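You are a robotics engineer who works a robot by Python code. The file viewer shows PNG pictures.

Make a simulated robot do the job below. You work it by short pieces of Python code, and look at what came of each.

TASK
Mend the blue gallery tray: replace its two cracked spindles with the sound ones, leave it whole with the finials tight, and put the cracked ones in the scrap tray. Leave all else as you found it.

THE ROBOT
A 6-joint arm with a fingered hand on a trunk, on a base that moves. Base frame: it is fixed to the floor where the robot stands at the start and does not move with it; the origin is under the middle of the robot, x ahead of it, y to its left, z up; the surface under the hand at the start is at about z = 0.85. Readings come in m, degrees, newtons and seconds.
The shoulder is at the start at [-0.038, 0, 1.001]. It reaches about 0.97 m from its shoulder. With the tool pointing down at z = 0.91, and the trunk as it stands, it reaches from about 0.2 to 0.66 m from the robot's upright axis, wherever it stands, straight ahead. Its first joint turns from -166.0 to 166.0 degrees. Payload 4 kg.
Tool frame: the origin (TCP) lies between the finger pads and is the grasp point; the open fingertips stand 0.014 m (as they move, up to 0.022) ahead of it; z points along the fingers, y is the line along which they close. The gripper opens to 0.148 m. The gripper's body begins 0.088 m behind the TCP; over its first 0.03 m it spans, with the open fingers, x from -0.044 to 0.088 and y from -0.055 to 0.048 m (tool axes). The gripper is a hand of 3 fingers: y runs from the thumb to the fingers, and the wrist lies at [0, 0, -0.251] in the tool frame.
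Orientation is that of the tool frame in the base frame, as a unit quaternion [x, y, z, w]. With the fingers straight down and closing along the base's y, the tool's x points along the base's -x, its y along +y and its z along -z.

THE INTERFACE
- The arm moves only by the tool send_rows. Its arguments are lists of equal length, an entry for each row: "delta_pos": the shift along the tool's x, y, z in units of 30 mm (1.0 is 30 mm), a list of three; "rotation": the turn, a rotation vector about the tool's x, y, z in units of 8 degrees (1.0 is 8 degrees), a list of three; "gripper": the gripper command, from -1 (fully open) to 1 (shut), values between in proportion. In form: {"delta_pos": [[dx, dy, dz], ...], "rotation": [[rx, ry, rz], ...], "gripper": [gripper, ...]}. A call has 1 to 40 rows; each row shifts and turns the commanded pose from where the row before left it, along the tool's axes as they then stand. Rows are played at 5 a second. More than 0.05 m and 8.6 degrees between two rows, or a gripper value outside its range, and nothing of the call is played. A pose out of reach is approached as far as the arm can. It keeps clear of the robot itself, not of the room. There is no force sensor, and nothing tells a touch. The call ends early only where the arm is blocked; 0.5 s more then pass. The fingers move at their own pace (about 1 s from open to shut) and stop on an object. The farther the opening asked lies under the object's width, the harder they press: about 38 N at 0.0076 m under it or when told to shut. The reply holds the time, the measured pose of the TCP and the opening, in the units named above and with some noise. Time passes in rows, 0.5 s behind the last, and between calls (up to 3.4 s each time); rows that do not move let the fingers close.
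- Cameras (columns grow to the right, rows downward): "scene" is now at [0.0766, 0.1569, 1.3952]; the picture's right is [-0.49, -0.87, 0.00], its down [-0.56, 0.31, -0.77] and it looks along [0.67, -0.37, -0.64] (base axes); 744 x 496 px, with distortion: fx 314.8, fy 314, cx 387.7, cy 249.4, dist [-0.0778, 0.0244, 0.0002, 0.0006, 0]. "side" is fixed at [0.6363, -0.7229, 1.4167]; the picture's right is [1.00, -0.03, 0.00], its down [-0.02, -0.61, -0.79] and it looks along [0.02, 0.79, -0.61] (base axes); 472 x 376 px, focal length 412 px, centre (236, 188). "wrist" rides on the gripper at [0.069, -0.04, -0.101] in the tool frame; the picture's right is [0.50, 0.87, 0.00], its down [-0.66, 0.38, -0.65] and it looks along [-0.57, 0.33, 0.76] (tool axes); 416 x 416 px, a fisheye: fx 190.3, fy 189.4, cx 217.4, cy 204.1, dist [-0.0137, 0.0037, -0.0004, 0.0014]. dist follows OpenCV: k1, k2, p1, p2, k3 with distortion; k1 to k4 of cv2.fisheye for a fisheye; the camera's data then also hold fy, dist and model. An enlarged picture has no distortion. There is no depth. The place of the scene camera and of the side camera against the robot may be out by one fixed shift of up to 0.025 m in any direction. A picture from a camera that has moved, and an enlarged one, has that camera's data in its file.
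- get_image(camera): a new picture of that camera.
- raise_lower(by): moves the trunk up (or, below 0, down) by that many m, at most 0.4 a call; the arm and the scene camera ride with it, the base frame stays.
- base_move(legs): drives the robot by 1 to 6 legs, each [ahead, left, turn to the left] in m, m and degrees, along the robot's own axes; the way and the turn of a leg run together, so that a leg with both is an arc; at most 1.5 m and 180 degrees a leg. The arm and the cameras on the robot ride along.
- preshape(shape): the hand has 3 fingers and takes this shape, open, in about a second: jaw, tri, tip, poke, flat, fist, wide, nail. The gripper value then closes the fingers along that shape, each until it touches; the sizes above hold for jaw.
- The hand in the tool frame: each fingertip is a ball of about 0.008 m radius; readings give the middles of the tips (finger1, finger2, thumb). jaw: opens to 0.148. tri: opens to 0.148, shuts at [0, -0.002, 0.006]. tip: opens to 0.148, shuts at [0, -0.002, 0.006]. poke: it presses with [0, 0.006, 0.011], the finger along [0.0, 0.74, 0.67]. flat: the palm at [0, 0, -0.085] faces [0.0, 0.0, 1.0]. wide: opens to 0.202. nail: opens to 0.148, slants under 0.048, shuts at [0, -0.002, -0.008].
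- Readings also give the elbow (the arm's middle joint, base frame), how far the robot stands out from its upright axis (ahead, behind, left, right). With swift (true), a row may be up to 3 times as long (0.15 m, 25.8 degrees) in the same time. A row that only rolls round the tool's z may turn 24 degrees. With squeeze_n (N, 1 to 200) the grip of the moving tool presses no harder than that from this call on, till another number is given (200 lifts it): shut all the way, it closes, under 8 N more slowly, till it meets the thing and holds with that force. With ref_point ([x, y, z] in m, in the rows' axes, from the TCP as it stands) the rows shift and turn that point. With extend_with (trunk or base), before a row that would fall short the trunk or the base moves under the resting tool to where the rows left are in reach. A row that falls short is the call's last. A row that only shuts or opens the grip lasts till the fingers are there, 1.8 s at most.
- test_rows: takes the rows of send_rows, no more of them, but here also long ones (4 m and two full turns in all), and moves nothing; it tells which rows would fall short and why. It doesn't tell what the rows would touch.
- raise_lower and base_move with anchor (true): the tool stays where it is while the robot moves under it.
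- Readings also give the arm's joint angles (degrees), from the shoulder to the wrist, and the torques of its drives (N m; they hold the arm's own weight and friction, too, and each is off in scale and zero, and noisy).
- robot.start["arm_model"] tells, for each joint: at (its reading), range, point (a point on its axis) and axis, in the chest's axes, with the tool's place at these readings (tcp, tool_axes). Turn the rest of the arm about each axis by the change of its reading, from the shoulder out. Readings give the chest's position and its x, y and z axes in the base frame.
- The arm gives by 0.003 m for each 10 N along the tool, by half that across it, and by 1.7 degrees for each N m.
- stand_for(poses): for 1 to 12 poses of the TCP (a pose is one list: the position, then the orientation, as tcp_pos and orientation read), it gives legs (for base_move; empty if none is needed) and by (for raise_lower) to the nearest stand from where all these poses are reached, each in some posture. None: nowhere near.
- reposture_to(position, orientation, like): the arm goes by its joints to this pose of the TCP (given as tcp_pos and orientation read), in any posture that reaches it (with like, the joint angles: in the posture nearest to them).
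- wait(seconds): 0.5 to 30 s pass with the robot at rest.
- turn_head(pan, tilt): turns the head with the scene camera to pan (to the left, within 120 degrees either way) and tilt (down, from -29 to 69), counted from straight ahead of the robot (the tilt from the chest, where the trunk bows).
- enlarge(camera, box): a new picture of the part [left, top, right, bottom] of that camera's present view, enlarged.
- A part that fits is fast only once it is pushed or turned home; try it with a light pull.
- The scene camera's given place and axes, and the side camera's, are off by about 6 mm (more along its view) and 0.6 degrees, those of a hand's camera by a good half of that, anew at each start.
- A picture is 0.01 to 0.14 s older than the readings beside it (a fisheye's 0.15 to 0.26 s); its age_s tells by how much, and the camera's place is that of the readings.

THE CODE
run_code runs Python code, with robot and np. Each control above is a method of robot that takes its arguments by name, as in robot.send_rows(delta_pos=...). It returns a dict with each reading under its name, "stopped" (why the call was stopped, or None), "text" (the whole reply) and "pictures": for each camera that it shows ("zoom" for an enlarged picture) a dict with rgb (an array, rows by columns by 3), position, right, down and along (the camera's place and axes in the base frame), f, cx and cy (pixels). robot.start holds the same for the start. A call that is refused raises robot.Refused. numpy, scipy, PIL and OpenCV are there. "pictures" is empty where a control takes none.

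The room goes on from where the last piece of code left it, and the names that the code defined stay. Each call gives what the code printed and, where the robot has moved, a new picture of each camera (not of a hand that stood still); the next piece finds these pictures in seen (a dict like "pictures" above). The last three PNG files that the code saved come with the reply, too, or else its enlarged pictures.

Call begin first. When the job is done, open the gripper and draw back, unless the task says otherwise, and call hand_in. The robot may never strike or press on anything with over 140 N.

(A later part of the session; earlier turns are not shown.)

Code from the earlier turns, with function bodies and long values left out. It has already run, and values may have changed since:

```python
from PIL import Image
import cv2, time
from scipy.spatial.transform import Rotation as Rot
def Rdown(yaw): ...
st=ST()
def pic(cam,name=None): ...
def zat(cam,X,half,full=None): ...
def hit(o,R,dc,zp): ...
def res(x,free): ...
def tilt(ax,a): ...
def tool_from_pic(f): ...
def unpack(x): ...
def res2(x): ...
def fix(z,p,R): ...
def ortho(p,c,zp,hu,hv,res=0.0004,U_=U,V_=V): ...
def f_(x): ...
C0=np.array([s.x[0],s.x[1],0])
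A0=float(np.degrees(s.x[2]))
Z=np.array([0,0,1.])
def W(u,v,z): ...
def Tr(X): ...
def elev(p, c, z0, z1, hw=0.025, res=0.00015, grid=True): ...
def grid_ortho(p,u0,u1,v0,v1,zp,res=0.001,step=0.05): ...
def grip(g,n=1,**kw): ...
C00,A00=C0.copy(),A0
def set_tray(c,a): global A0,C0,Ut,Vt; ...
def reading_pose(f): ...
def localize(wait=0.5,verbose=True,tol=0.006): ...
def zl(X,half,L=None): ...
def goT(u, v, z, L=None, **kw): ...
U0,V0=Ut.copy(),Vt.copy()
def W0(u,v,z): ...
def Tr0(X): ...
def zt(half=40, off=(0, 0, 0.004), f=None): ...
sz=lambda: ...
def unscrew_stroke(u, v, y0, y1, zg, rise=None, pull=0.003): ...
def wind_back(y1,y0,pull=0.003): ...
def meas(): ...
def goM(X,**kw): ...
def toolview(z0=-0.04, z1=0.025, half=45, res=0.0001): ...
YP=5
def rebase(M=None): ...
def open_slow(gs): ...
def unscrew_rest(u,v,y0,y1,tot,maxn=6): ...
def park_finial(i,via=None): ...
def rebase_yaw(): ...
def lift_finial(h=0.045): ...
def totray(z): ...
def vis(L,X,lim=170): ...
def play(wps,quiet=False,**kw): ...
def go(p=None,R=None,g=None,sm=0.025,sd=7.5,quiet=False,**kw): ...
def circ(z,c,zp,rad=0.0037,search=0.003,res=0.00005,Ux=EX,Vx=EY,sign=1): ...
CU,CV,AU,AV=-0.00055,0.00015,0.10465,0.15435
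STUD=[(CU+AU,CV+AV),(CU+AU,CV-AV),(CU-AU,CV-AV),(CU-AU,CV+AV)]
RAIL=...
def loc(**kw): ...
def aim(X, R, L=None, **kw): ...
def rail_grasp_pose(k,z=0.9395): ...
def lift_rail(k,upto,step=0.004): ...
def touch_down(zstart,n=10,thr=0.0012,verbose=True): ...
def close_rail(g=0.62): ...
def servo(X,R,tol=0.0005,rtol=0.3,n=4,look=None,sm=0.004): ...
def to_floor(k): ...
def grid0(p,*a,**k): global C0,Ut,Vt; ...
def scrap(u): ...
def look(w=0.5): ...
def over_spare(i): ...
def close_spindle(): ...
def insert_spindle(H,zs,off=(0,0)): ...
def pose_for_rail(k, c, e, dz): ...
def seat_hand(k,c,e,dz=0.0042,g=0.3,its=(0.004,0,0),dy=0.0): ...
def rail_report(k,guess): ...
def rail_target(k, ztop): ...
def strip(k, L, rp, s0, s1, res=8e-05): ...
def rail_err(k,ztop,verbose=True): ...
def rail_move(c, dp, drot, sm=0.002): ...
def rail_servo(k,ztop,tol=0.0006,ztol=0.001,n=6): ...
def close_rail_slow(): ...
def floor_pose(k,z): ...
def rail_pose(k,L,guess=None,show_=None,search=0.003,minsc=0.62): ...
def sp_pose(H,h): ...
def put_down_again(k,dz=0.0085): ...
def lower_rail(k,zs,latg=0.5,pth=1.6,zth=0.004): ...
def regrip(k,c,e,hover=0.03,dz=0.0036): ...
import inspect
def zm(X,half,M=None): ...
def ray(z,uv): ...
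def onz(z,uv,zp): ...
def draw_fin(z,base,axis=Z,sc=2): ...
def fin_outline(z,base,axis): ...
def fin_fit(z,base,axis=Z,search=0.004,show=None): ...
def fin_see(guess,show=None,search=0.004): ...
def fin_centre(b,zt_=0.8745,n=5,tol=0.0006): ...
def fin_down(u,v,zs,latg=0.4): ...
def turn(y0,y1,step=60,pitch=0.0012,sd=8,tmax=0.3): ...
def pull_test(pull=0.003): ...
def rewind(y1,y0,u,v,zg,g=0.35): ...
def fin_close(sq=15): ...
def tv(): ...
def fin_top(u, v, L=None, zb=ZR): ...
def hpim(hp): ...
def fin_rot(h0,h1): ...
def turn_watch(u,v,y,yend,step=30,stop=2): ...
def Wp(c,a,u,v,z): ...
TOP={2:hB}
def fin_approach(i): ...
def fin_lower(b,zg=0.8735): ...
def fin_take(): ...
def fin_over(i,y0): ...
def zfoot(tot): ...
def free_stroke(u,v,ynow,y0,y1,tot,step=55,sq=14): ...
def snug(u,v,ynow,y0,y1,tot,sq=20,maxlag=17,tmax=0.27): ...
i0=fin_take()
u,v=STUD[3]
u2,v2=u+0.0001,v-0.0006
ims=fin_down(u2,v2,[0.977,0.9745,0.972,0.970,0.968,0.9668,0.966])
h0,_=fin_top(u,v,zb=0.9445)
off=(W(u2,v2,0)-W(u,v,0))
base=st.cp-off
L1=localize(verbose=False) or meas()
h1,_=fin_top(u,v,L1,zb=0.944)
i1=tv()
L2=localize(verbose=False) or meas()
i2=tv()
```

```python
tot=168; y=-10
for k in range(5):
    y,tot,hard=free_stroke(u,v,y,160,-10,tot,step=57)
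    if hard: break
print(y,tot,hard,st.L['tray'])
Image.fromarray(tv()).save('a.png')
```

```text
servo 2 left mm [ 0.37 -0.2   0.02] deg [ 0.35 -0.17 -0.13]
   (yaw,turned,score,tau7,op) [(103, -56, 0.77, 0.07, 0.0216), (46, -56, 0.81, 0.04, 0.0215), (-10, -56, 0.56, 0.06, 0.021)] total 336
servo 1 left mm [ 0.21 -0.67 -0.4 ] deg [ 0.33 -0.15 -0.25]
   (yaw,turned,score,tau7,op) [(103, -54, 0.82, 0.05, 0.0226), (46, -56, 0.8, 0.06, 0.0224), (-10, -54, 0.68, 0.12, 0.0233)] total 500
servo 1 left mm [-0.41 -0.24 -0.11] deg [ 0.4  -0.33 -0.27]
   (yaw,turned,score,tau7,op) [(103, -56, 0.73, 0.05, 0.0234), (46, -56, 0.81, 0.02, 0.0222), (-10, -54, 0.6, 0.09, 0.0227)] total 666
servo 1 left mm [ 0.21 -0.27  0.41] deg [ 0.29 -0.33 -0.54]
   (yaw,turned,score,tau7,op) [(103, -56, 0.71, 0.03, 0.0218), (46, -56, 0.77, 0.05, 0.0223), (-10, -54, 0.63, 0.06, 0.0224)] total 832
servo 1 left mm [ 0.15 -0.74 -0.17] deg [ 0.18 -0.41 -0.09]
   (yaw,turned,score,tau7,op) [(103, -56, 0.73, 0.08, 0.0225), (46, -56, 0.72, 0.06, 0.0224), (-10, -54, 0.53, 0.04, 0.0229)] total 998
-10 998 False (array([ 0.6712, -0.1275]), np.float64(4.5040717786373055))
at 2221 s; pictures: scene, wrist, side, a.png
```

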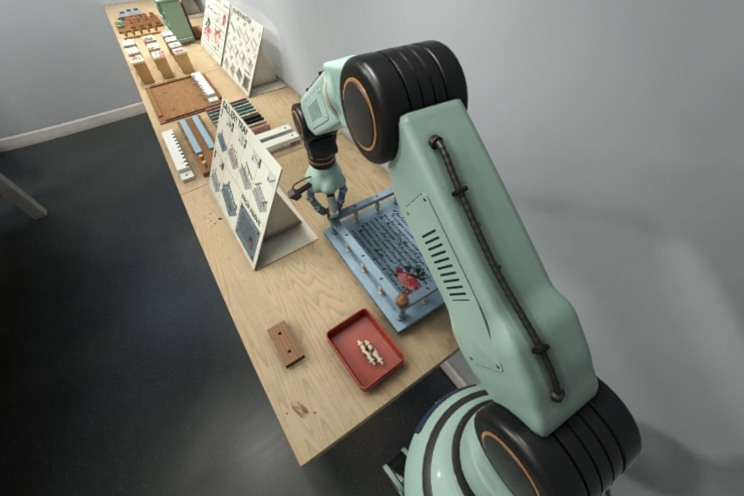

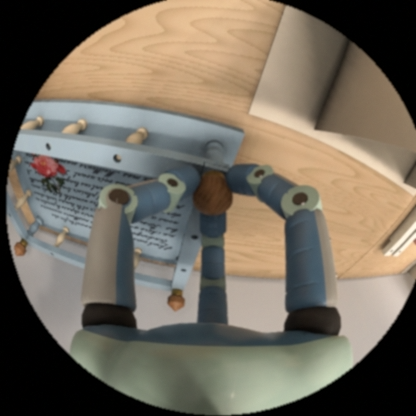

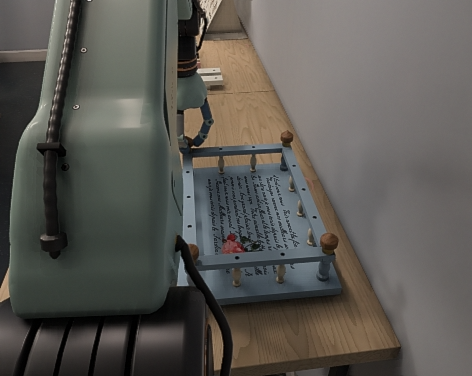

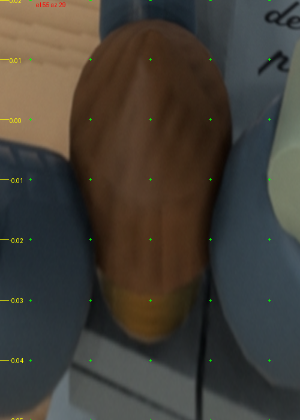

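```python
src=inspect.getsource(snug)
src=src.replace("if done and st.op>0.018: play([(None,Rdown(y+min(lag,15)*0.6),None,0.01,6)],quiet=True); y+=min(lag,15)*0.6","if st.op>0.018: open_slow([0.6,0.5,0.4,0.35,0.35])")
exec(src)
y,tot,done=snug(u,v,y,160,70,tot,sq=20); print(y,tot,done)
st.g=0.35
def rewind(y1,y0,u,v,zg,g=0.35):
    if st.g>0.5: open_slow([0.7,0.6,0.5,0.4,g,g])
    n=int(np.ceil(abs(y1-y0)/90))
    if n: play([(None,Rdown(y1+(y0-y1)*(i+1)/n),None,0.01,15) for i in range(n)],quiet=True)
    L=loc(verbose=False); rebase()
    e=(L['R']*st.cR.inv()).as_rotvec(degrees=True)
    if abs(e[2])>0.8: rebase_yaw()
    L=loc(verbose=False); set_tray(*L['tray'])
    return servo(W(u,v,zg),Rdown(y0),tol=0.0008,rtol=0.8,n=2)
if not done: y,tot,done=snug(u,v,y,160,60,tot,sq=21,maxlag=17,tmax=0.26); print(y,tot,done)
Image.fromarray(tv()).save('a.png')
```

```text
servo 1 left mm [ 0.55 -0.21  0.13] deg [ 0.41 -0.35 -0.47]
   yaw 140 turned 20 lag 0 score 0.84 tau7 0.07 op 0.0220
   yaw 120 turned 40 lag 0 score 0.81 tau7 0.03 op 0.0217
   yaw 100 turned 58 lag 2 score 0.78 tau7 0.15 op 0.0217
   yaw 90 turned 68 lag 2 score 0.91 tau7 0.10 op 0.0217
   yaw 80 turned 78 lag 2 score 0.88 tau7 0.12 op 0.0216
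   yaw 70 turned 88 lag 2 score 0.86 tau7 0.13 op 0.0216
   total 1086
70 1086 False
servo 1 left mm [ 0.42 -0.2   0.25] deg [ 0.15  0.05 -0.46]
   yaw 140 turned 14 lag 6 score 0.84 tau7 0.15 op 0.0215
   yaw 130 turned 24 lag 6 score 0.79 tau7 0.22 op 0.0214
   yaw 120 turned 32 lag 8 score 0.82 tau7 0.27 op 0.0212
   total 1118
120 1118 True
at 2258 s; pictures: scene, wrist, side, a.png
```

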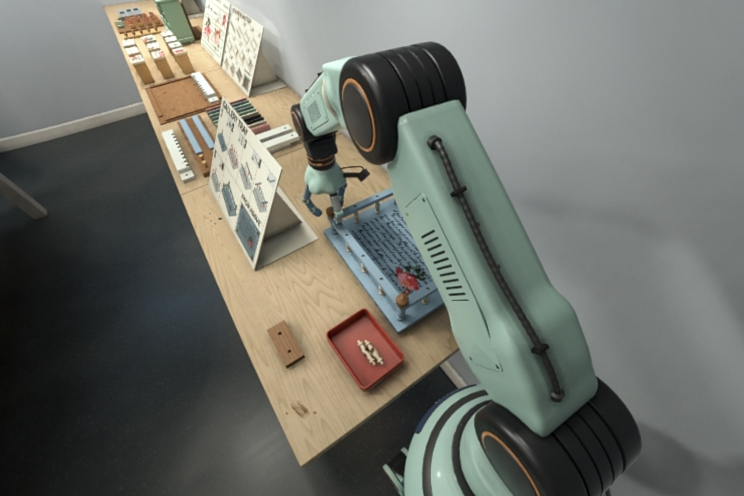

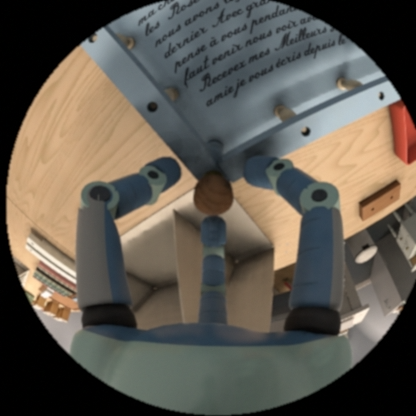

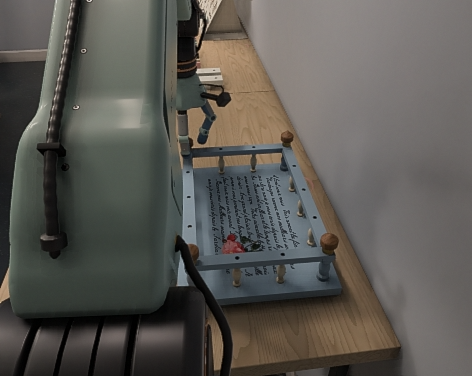

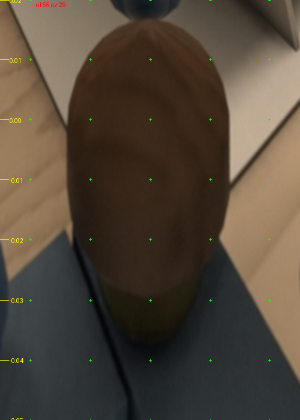

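```python
y,tot,done=snug(u,v,y,160,110,tot,sq=21,maxlag=16,tmax=0.30); print(y,tot,done,st.op)
L=loc(); set_tray(*L['tray']); L=loc(verbose=False); TOP[3],_=fin_top(u,v)
Image.fromarray(tv()).save('a.png')
Image.fromarray(zat('side',W(u,v,0.95),22)['rgb']).resize((944,752),Image.BICUBIC).save('b.png')
```

```text
servo 0 left mm [-0.22  0.04  0.17] deg [ 0.37 -0.32 -0.58]
   yaw 140 turned 2 lag 18 score 0.79 tau7 0.10 op 0.0230
   total 1120
140 1120 True 0.0493
loc n 335 tool in tray [-0.1061  0.1539  0.9624] yaw-A0 136.38 tilt [-0.45 -0.12] | vs reading mm [-0.1  0.7  0.8] deg [-0.   -0.01  0.1 ] | vs cmd [-1.  -0.6  0.9]
at 2269 s; pictures: scene, wrist, side, a.png, b.png
```

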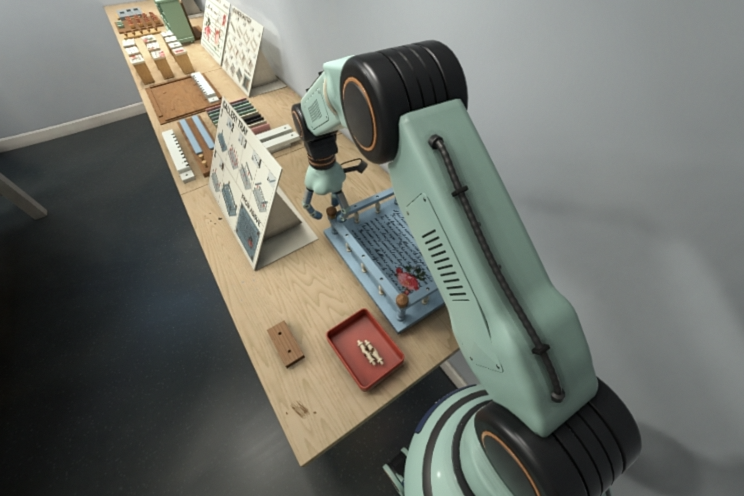

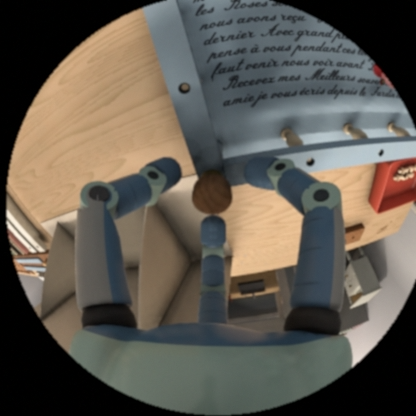

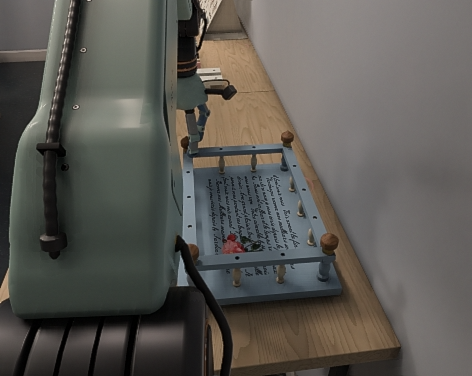

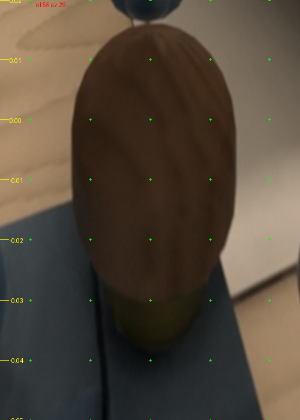

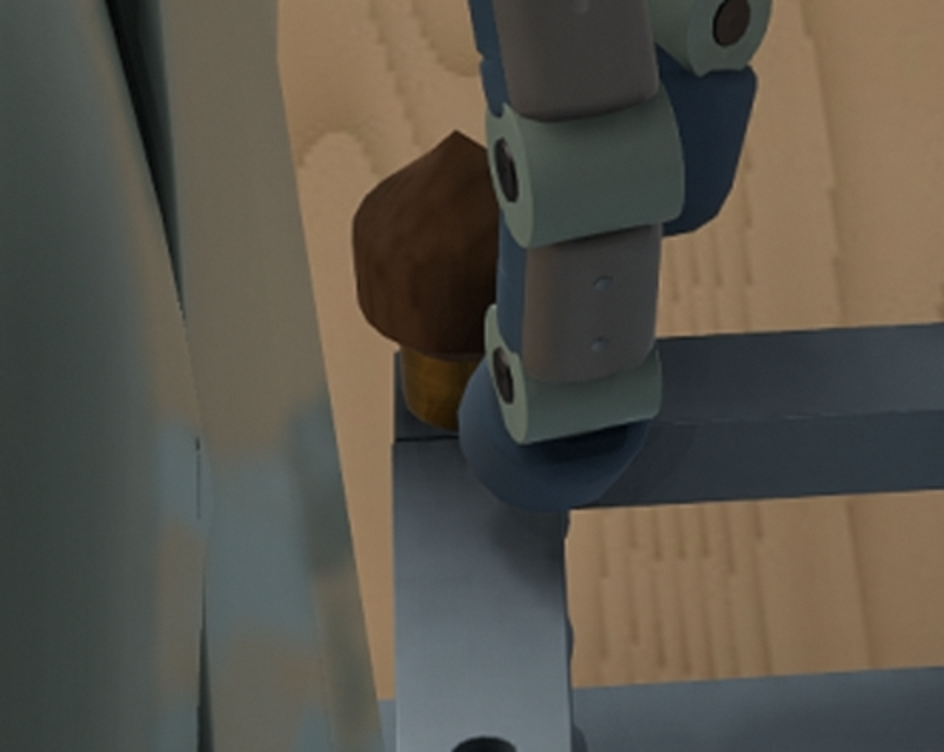

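```python
def last_turn(i,ynow,y0,deg=30,sq=21):
    u,v=STUD[i]
    rewind(ynow,y0,u,v,0.9625); hA,_=fin_top(u,v); fin_close(sq)
    r=play([(None,Rdown(y0-deg),None,0.01,6)],quiet=True); t7=r['joint torques'][6]; op=st.op
    if op<0.018: raise RuntimeError('grip lost')
    open_slow([0.6,0.5,0.4,0.35,0.35])
    L=loc(verbose=False); set_tray(*L['tray']); L=loc(verbose=False); TOP[i],_=fin_top(u,v)
    print('finial',i,'tau7',t7,'op',op,'gained',fin_rot(hA,TOP[i]),'tray',L['tray']); return y0-deg
y=last_turn(3,y,160)
y=last_turn(3,y,130)
```

```text
servo 1 left mm [ 0.29 -0.33 -0.36] deg [ 0.29 -0.4  -0.52]
finial 3 tau7 0.25 op 0.0222 gained (np.int64(-12), 0.83, 0.14) tray (array([ 0.6726, -0.1288]), np.float64(4.121702936268837))
servo 1 left mm [-0.2  -0.34 -0.16] deg [ 0.51 -0.19  0.07]
finial 3 tau7 0.25 op 0.0228 gained (np.int64(-2), 0.77, 0.17) tray (array([ 0.6731, -0.129 ]), np.float64(4.220699028613828))
at 2291 s; pictures: scene, wrist, side, 7977_zoom.png, 7978_zoom.png, 7979_zoom.png
```

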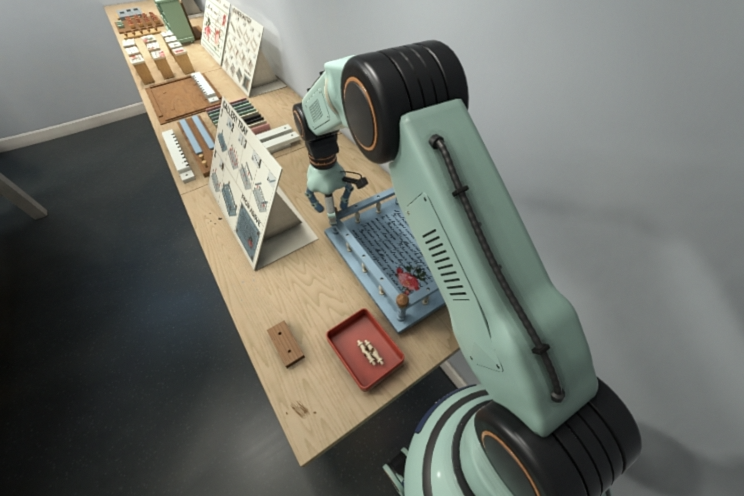

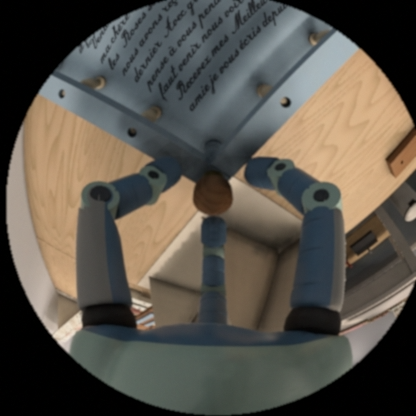

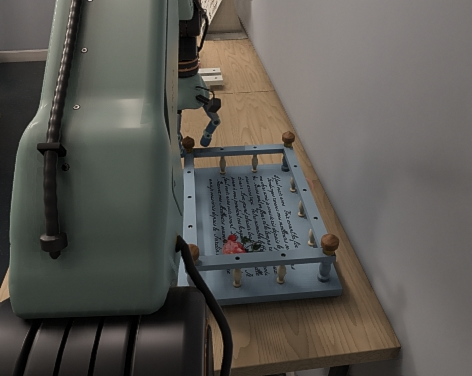

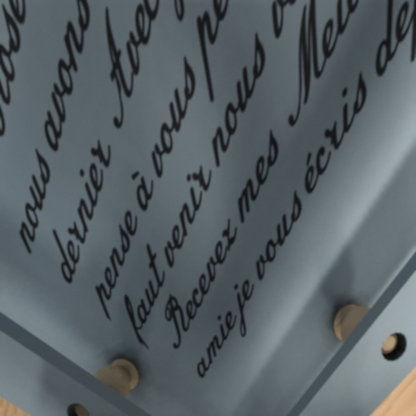

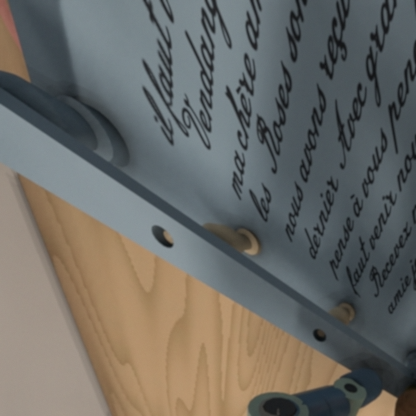

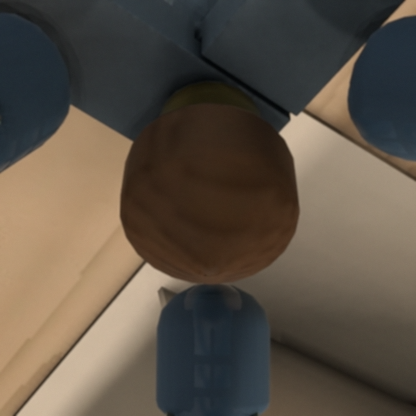

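```python
go(st.cp+Z*0.035,None,sm=0.006,quiet=True)
go(W(-0.03,0.08,1.0),None,sm=0.01,quiet=True)
go(W(0,0.05,1.02),Rdown(30),sm=0.012,sd=10,quiet=True)
def visit(i,y0):
    u,v=STUD[i]
    go(W(u,v,1.02),Rdown(y0),sm=0.015,sd=10,quiet=True); rebase(look())
    L=loc(verbose=False); set_tray(*L['tray'])
    go(W(u,v,0.995),Rdown(y0),sm=0.008,quiet=True)
    servo(W(u,v,0.982),Rdown(y0),tol=0.001,rtol=0.8,n=2)
    go(st.cp-Z*0.018,None,sm=0.004,quiet=True)
    L=loc(verbose=False); print('turned since I left it',fin_rot(TOP[i],fin_top(u,v)[0]))
    last_turn(i,y0,y0)
    go(st.cp+Z*0.058,None,sm=0.008,quiet=True)
visit(0,30)
visit(1,-30)
visit(2,-30)
```

```text
Traceback (most recent call last):
  File "code167", line 3, in <module>
    go(W(0,0.05,1.02),Rdown(30),sm=0.012,sd=10,quiet=True)
    ~~^^^^^^^^^^^^^^^^^^^^^^^^^^^^^^^^^^^^^^^^^^^^^^^^^^^^
  File "code57", line 23, in go
    return play(wps,quiet=quiet,**kw)
  File "code57", line 5, in play
    r=upd(robot.send_rows(delta_pos=D[i:i+40],rotation=W_[i:i+40],gripper=G[i:i+40],**kw))
          ~~~~~~~~~~~~~~~^^^^^^^^^^^^^^^^^^^^^^^^^^^^^^^^^^^^^^^^^^^^^^^^^^^^^^^^^^^^^^^^
Refused: row 1 steps farther than a row can; nothing moved
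at 2295 s; pictures: scene, wrist, side
```

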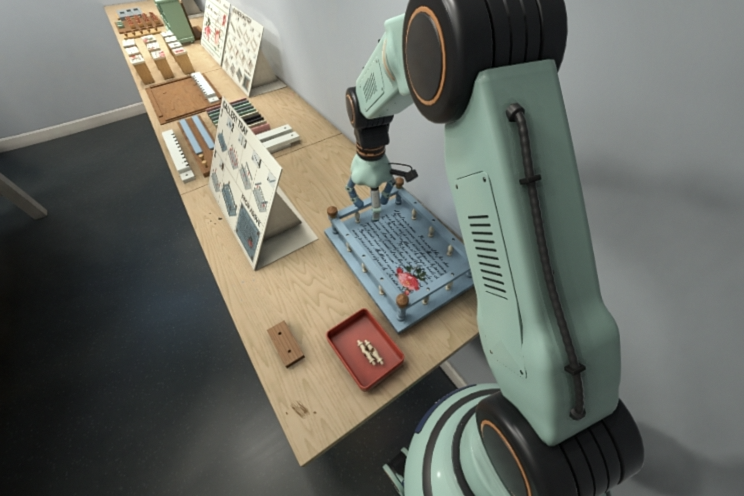

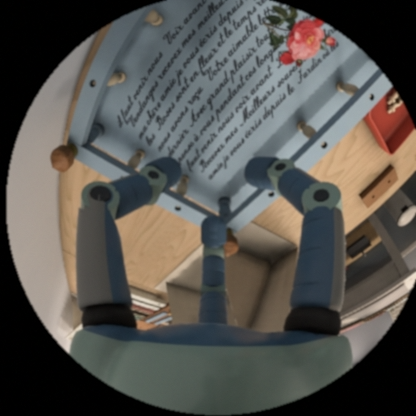

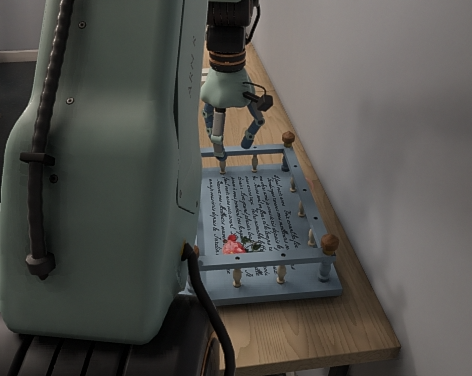

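```python
go(W(0,0.05,1.02),Rdown(30),sm=0.012,sd=7,quiet=True)
def visit(i,y0):
    u,v=STUD[i]
    go(W(u,v,1.02),Rdown(y0),sm=0.015,sd=7,quiet=True); rebase(look())
    L=loc(verbose=False); set_tray(*L['tray'])
    go(W(u,v,0.995),Rdown(y0),sm=0.008,quiet=True)
    servo(W(u,v,0.982),Rdown(y0),tol=0.001,rtol=0.8,n=2)
    go(st.cp-Z*0.018,None,sm=0.004,quiet=True)
    L=loc(verbose=False); print('turned since I left it',fin_rot(TOP[i],fin_top(u,v)[0]))
    last_turn(i,y0,y0)
    go(st.cp+Z*0.058,None,sm=0.008,quiet=True)
visit(0,30)
visit(1,-30)
visit(2,-30)
```

```text
servo 1 left mm [ 0.14 -0.26 -0.26] deg [ 0.57 -0.25  0.15]
turned since I left it (np.int64(2), 0.77, 0.18)
servo 1 left mm [ 0.23 -0.29  0.23] deg [-0.09 -0.41  0.18]
finial 0 tau7 0.2 op 0.0245 gained (np.int64(0), 0.63, 0.21) tray (array([ 0.6736, -0.1298]), np.float64(4.284147241951394))
servo 1 left mm [-0.67  0.97 -0.05] deg [ 0.06 -0.08 -0.14]
turned since I left it (np.int64(0), 0.66, 0.17)
yaw rebased 0.90
servo 1 left mm [ 0.09 -0.75  0.01] deg [ 0.08 -0.15 -0.21]
finial 1 tau7 0.35 op 0.0222 gained (np.int64(-2), 0.79, 0.21) tray (array([ 0.6739, -0.1311]), np.float64(3.763436816558569))
servo 2 left mm [-0.47 -0.46  0.67] deg [ 0.48 -0.42  0.42]
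turned since I left it (np.int64(2), 0.35, 0.15)
servo 1 left mm [0.33 0.37 0.28] deg [ 0.53 -0.38  0.46]
finial 2 tau7 0.29 op 0.0224 gained (np.int64(0), 0.72, 0.18) tray (array([ 0.6725, -0.1309]), np.float64(3.7902133308816075))
at 2366 s; pictures: scene, wrist, side, 8218_zoom.png, 8219_zoom.png, 8220_zoom.png
```

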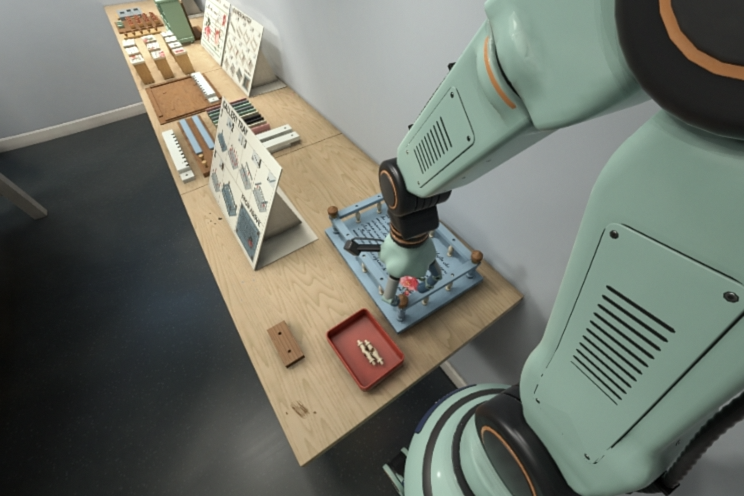

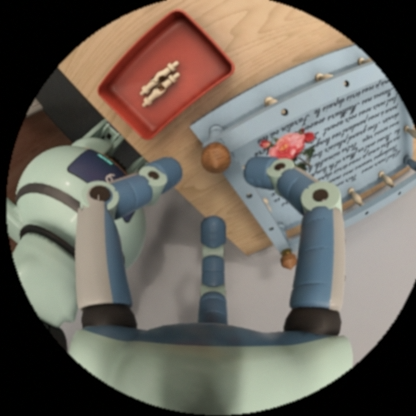

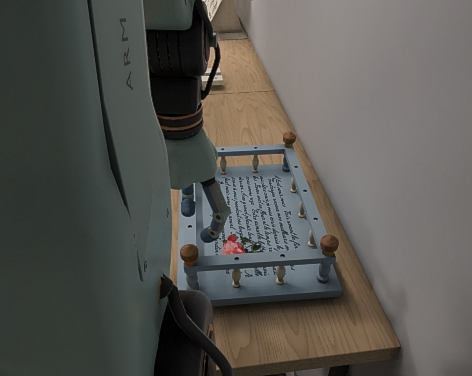

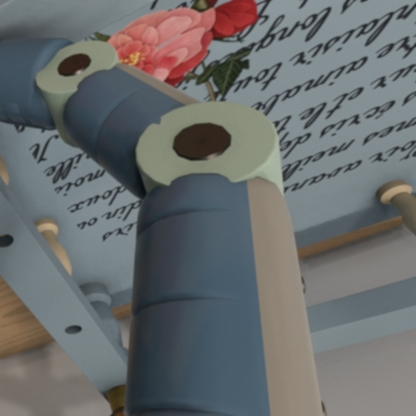

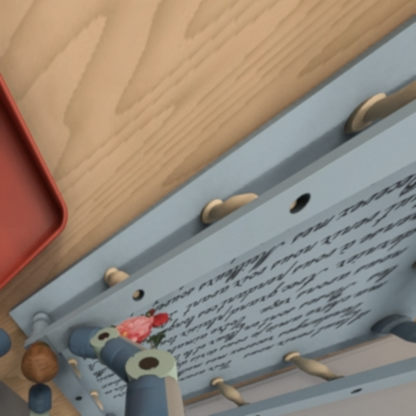

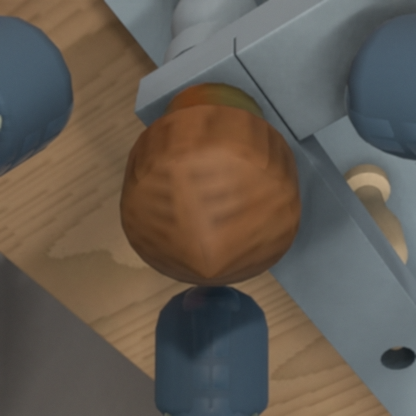

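```python
print(RAIL['N'])
grip(0.3,2)
out=rail_grasp_pose('N'); print(out)
X=out[0] if isinstance(out,tuple) else out
R=Rdown(A0-90)
go(X*[1,1,0]+Z*1.02,R,sm=0.015,sd=7,quiet=True)
rebase(look()); L=loc(); set_tray(*L['tray'])
out=rail_grasp_pose('N'); X=out[0] if isinstance(out,tuple) else out; R=Rdown(A0-90)
go(X+Z*0.035,R,sm=0.01,quiet=True); L=servo(X+Z*0.025,R,tol=0.001,rtol=0.6,n=2)
```

```text
{'c': array([-0.1052,  0.0001]), 'e': array([0., 1.]), 'yaw': -90, 's': array([-0.1543, -0.0772,  0.    ,  0.0772,  0.1543]), 'hand': (array([ 0.0007, -0.0076,  0.0032]), array([1.    , 0.0059, 0.0077])), 'parkT': (array([-0.002 , -0.0007,  0.8916]), array([ 0.0264,  0.9996, -0.0024])), 'roll': np.float64(0.048869219055841226)}
(array([ 0.5735, -0.1371,  0.9395]), Rotation.from_matrix(array([[-0.0653,  0.9979,  0.    ],
                            [ 0.9979,  0.0653,  0.    ],
                            [ 0.    ,  0.    , -1.    ]])))
loc n 754 tool in tray [-0.0978  0.0008  1.0189] yaw-A0 -90.17 tilt [-0.36 -0.32] | vs reading mm [-0.2 -0.1  0.3] deg [ 0.06 -0.06  0.06] | vs cmd [-0.3 -0.   0.3]
servo 1 left mm [-0.64 -0.45  0.16] deg [ 0.36 -0.38  0.19]
at 2374 s; pictures: scene, wrist, side, 8249_zoom.png, 8250_zoom.png, 8251_zoom.png
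```

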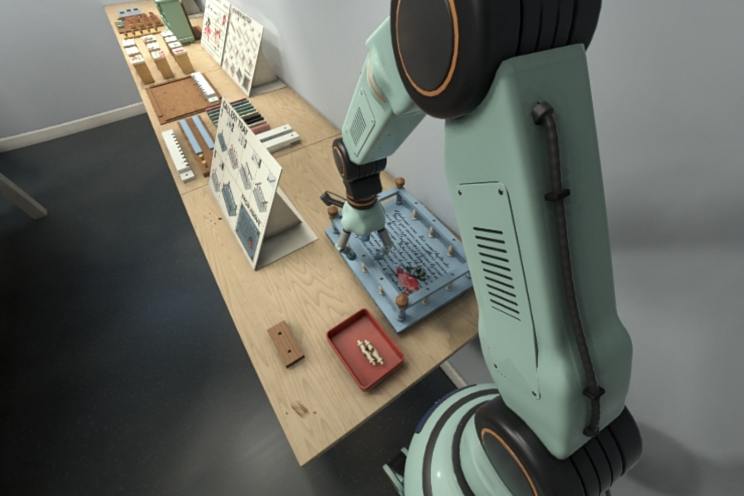

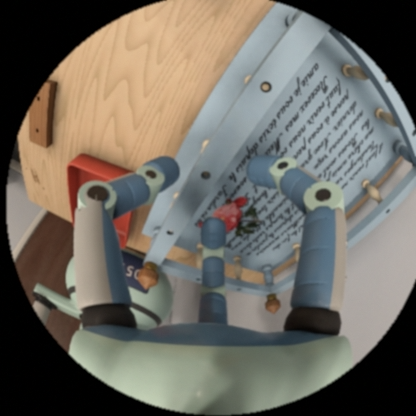

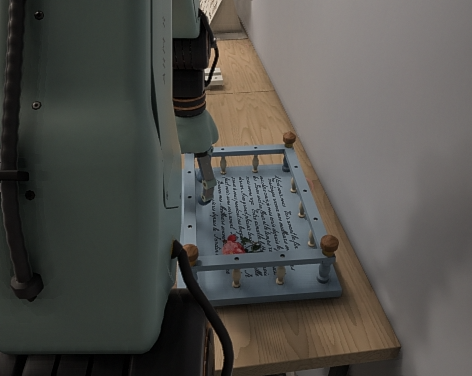

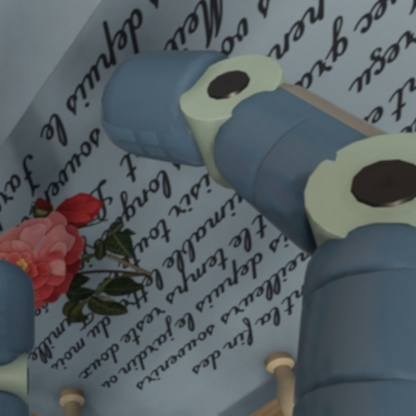

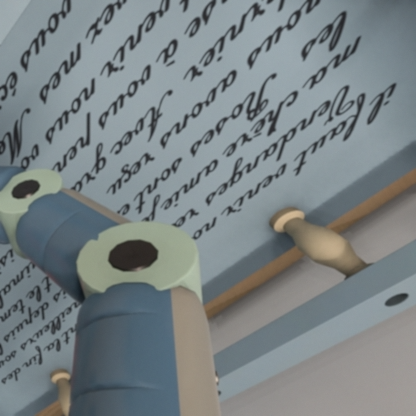

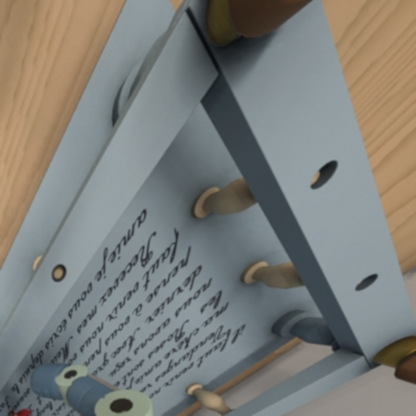

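```python
L=servo(X,R,tol=0.001,rtol=0.6,n=2)
grip(0.48,4); grip(1.0,1,squeeze_n=4); r=grip(1.0,3,squeeze_n=10); print(r['opening'],r['fingertips'])
for k in range(7):
    L=loc(verbose=False); set_tray(*L['tray'])
    rem=(C00-C0)@U0; print('tray',np.round(C0[:2],4),round(A0,2),'left u %.4f v %.4f'%(rem,(C00-C0)@V0),st.op,st.r['joint torques'])
    if rem<0.002 or abs(A0-A00)>4: break
    a=np.radians(A0+np.clip(2.0*(A0-A00),-4,4)); stp=min(0.01,rem)
    go(st.cp+stp*np.array([np.cos(a),np.sin(a),0]),Rot.from_euler('z',np.clip(0.5*(A00-A0),-0.5,0.5),degrees=True)*st.cR,sm=0.002,quiet=True)
```

```text
servo 2 left mm [ 0.43 -0.31 -0.03] deg [ 0.36 -0.31  0.18]
0.0203 [[0.0112, 0.0092, 0.0031], [-0.0028, 0.0089, 0.0049], [0.001, -0.0221, 0.0062]]
tray [ 0.6732 -0.1308] 3.72 left u 0.0386 v 0.0029 0.0199 [1.0, -19.41, -1.19, -5.09, 0.41, -0.23, -0.01]
tray [ 0.6776 -0.1304] 3.74 left u 0.0343 v 0.0030 0.0183 [3.64, -20.0, -1.26, -5.21, -0.34, -0.12, 0.01]
tray [ 0.6861 -0.1304] 3.86 left u 0.0258 v 0.0037 0.0179 [3.75, -19.77, -1.11, -4.97, -0.44, -0.08, 0.05]
tray [ 0.6964 -0.1284] 3.89 left u 0.0154 v 0.0026 0.0178 [3.94, -19.75, -1.07, -4.9, -0.5, -0.15, 0.07]
tray [ 0.7074 -0.1282] 4.12 left u 0.0043 v 0.0034 0.0178 [3.48, -19.84, -1.26, -5.63, -0.33, -0.33, 0.05]
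tray [ 0.7105 -0.1283] 4.12 left u 0.0012 v 0.0038 0.0178 [3.74, -19.88, -0.88, -5.42, -0.47, -0.33, -0.01]
at 2390 s; pictures: scene, wrist, side, 8339_zoom.png, 8340_zoom.png, 8341_zoom.png
```

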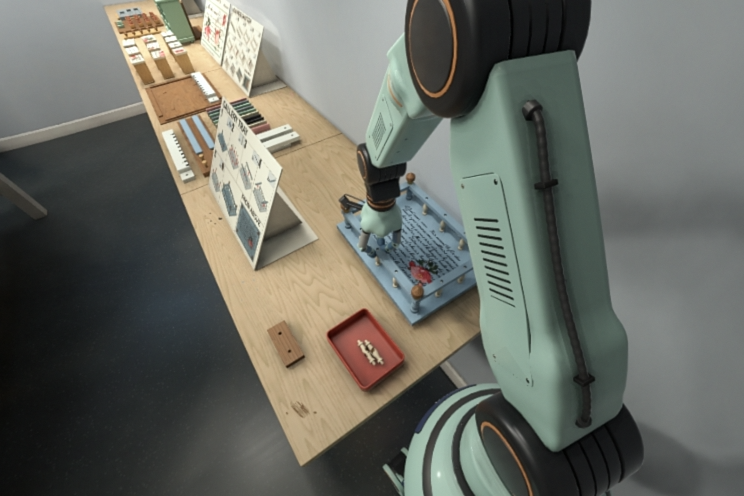

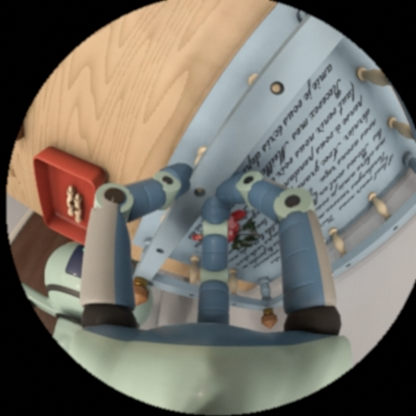

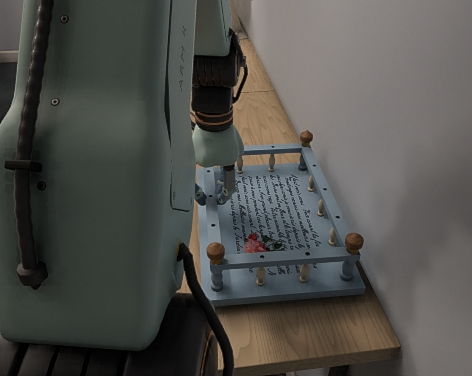

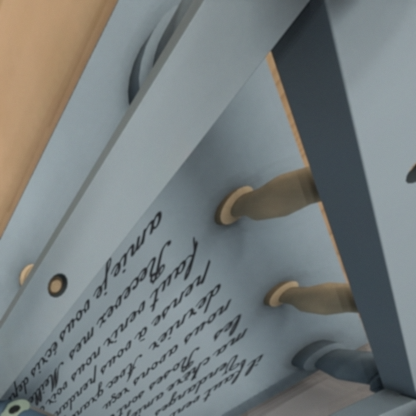

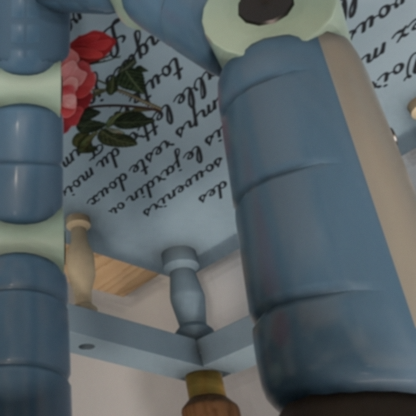

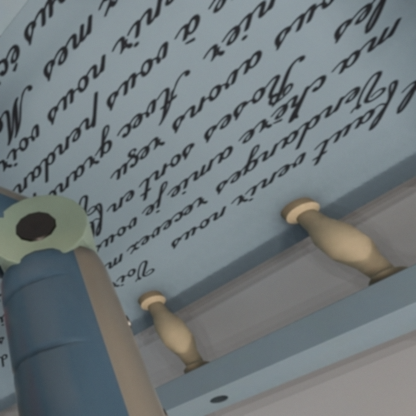

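```python
go(st.cp-U0*0.003,None,sm=0.001,quiet=True)
open_slow([0.62,0.56,0.5,0.42,0.34,0.3,0.3])
go(st.cp+Z*0.08,None,sm=0.006,quiet=True)
go(W(-0.03,0.0,1.03),None,sm=0.012,quiet=True)
rebase(look()); L=loc(); set_tray(*L['tray']); print(L['tray'])
SP=[(CU+AU,CV+s) for s in (-0.0772,0,0.0772)]+[(CU-AU,CV+s) for s in (-0.0772,0,0.0772)]+[(CU+s,CV+sg*AV) for sg in (-1,1) for s in (-0.0349,0.0349)]
rows=[]
for yw in (A0-90,A0,A0+90):
    go(W(-0.01,0.0,1.0),Rdown(yw),sm=0.01,sd=7,quiet=True); L=loc(verbose=False)
    row=[]
    for (a,b_) in SP:
        try: row.append(cv2.resize(elev(zl(W(a,b_,0.905),40,L),W(a,b_,0),0.87,0.945,hw=0.018,res=0.00025,grid=False),(144,300)))
        except Exception as e: row.append(np.zeros((300,144,3),np.uint8))
    rows.append(np.hstack(row))
Image.fromarray(np.vstack(rows)).save('a.png')
go(W(-0.05,0.0,1.04),Rdown(5),sm=0.012,sd=7,quiet=True)
```

```text
loc n 1018 tool in tray [-0.0311 -0.0021  1.0308] yaw-A0 -88.40 tilt [-0.3  -0.06] | vs reading mm [-1.4 -0.6  0.2] deg [ 0.07 -0.12 -0.01] | vs cmd [-1.4 -0.6  0.2]
(array([ 0.712 , -0.1277]), np.float64(4.1295327335399685))
at 2412 s; pictures: scene, wrist, side, a.png
```

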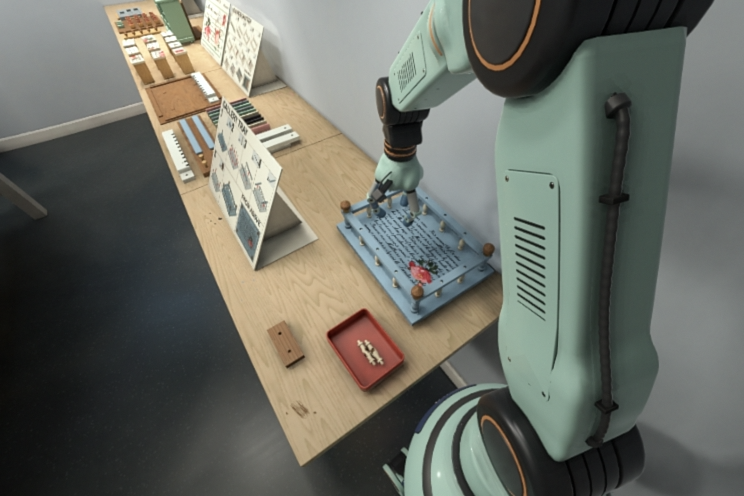

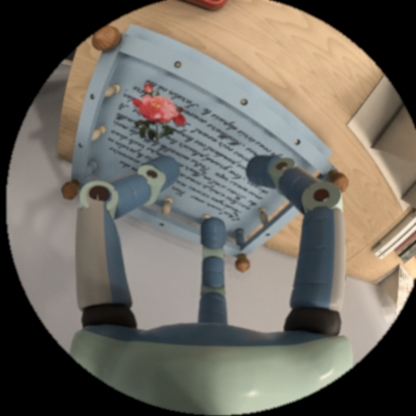

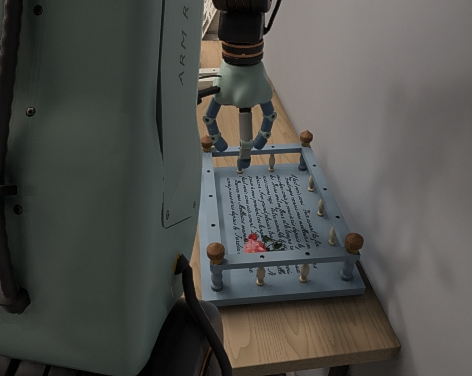

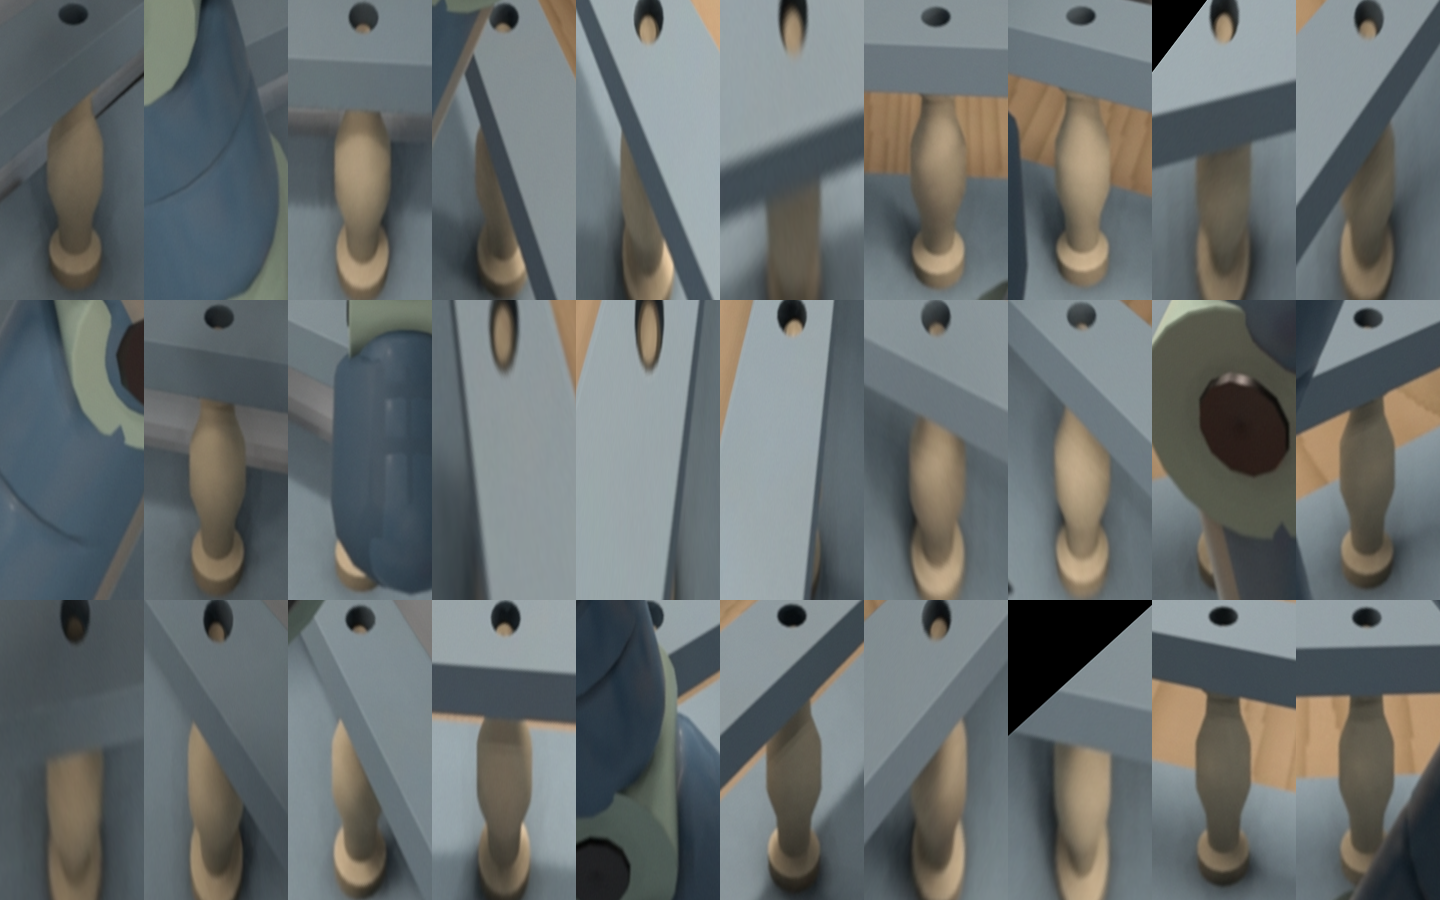

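```python
go(W0(-0.12,-0.06,1.10),None,sm=0.015,quiet=True)
go(W0(-0.27,-0.08,1.12),None,sm=0.015,quiet=True)
grip(-0.2,4)
M=look(1.0); print(M['p'],st.op)
s0=robot.start['pictures']['side']['rgb']; s1=pic('side')['rgb']
Image.fromarray(np.hstack([s0,s1])).resize((1416,564),Image.BICUBIC).save('a.png')
Image.fromarray(zat('side',W(0,0,0.91),95)['rgb']).resize((944,752),Image.BICUBIC).save('b.png')
Image.fromarray(zm(W0(-0.25,-0.17,0.86),45)['rgb']).resize((624,624),Image.BICUBIC).save('c.png')
```

```text
[ 0.4504 -0.2258  1.1186] 0.0894
at 2419 s; pictures: scene, wrist, side, a.png, b.png, c.png
```

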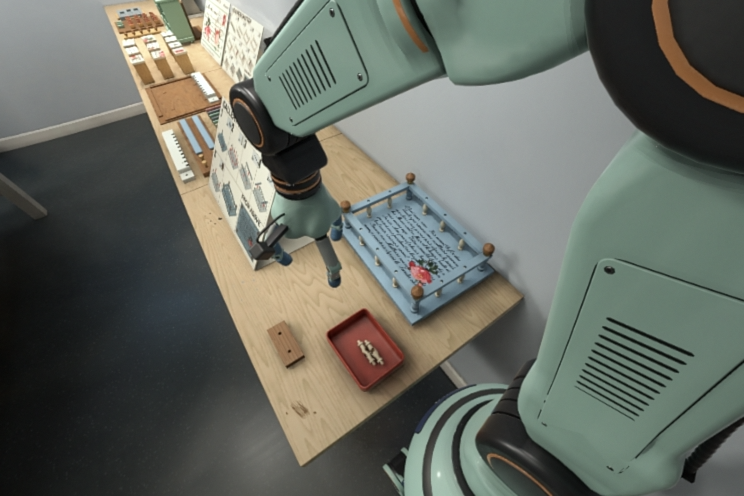

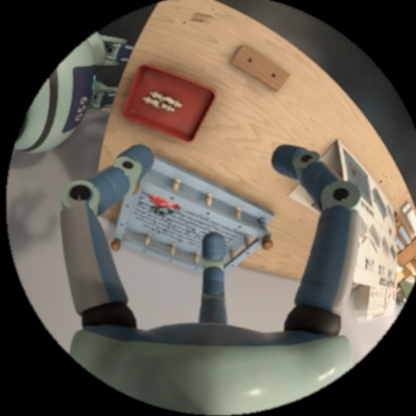

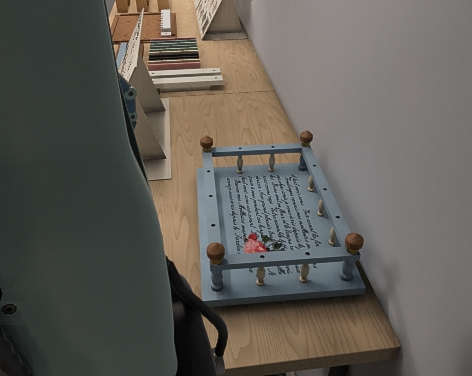

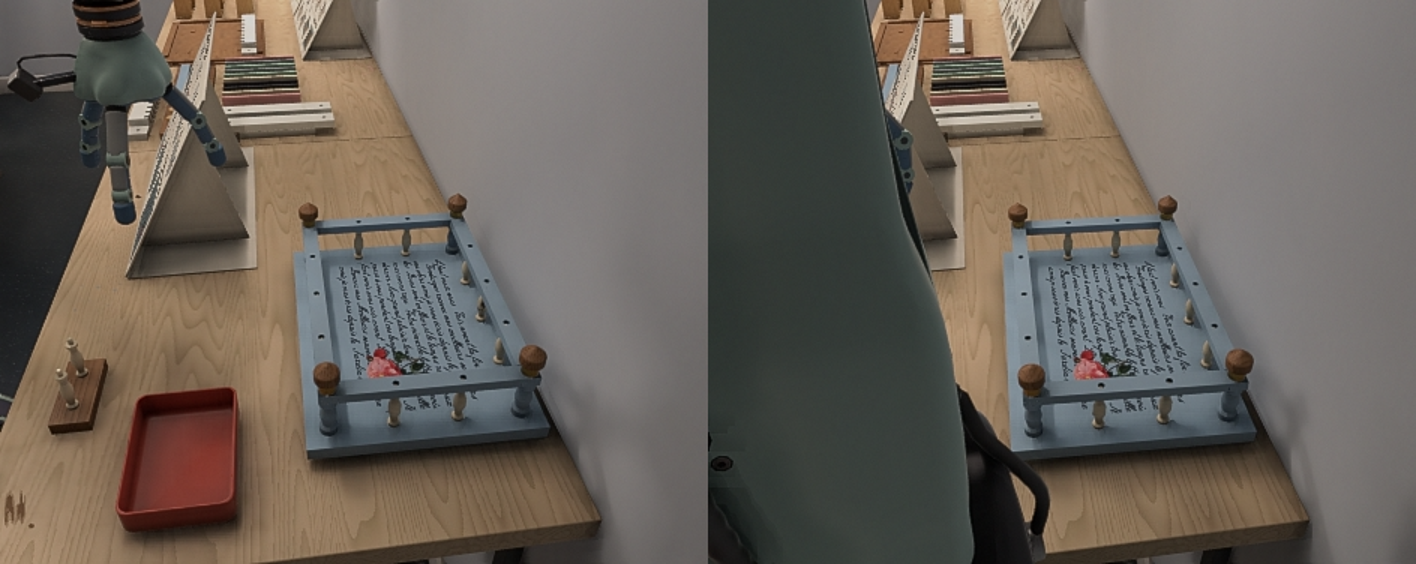

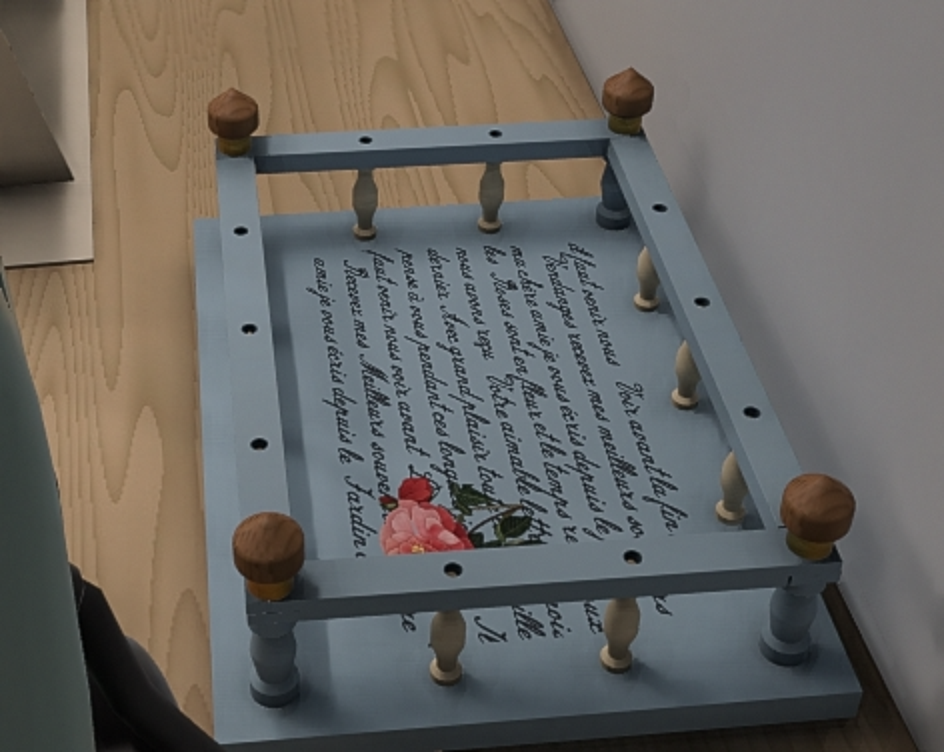

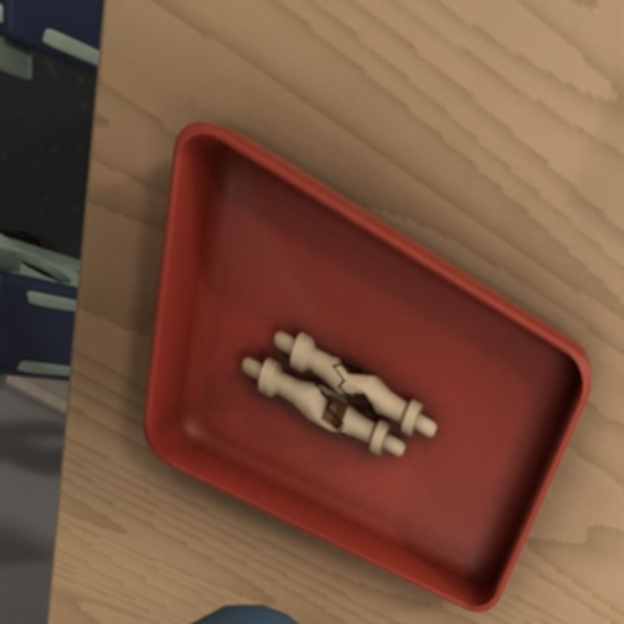

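```python
go(W0(-0.29,-0.08,1.15),None,sm=0.01,quiet=True)
grip(-1.0,4); M=look(2.0); print(M['p'],st.op)
```

```text
[ 0.4284 -0.2257  1.1474] 0.1472
at 2424 s; pictures: scene, wrist, side
```

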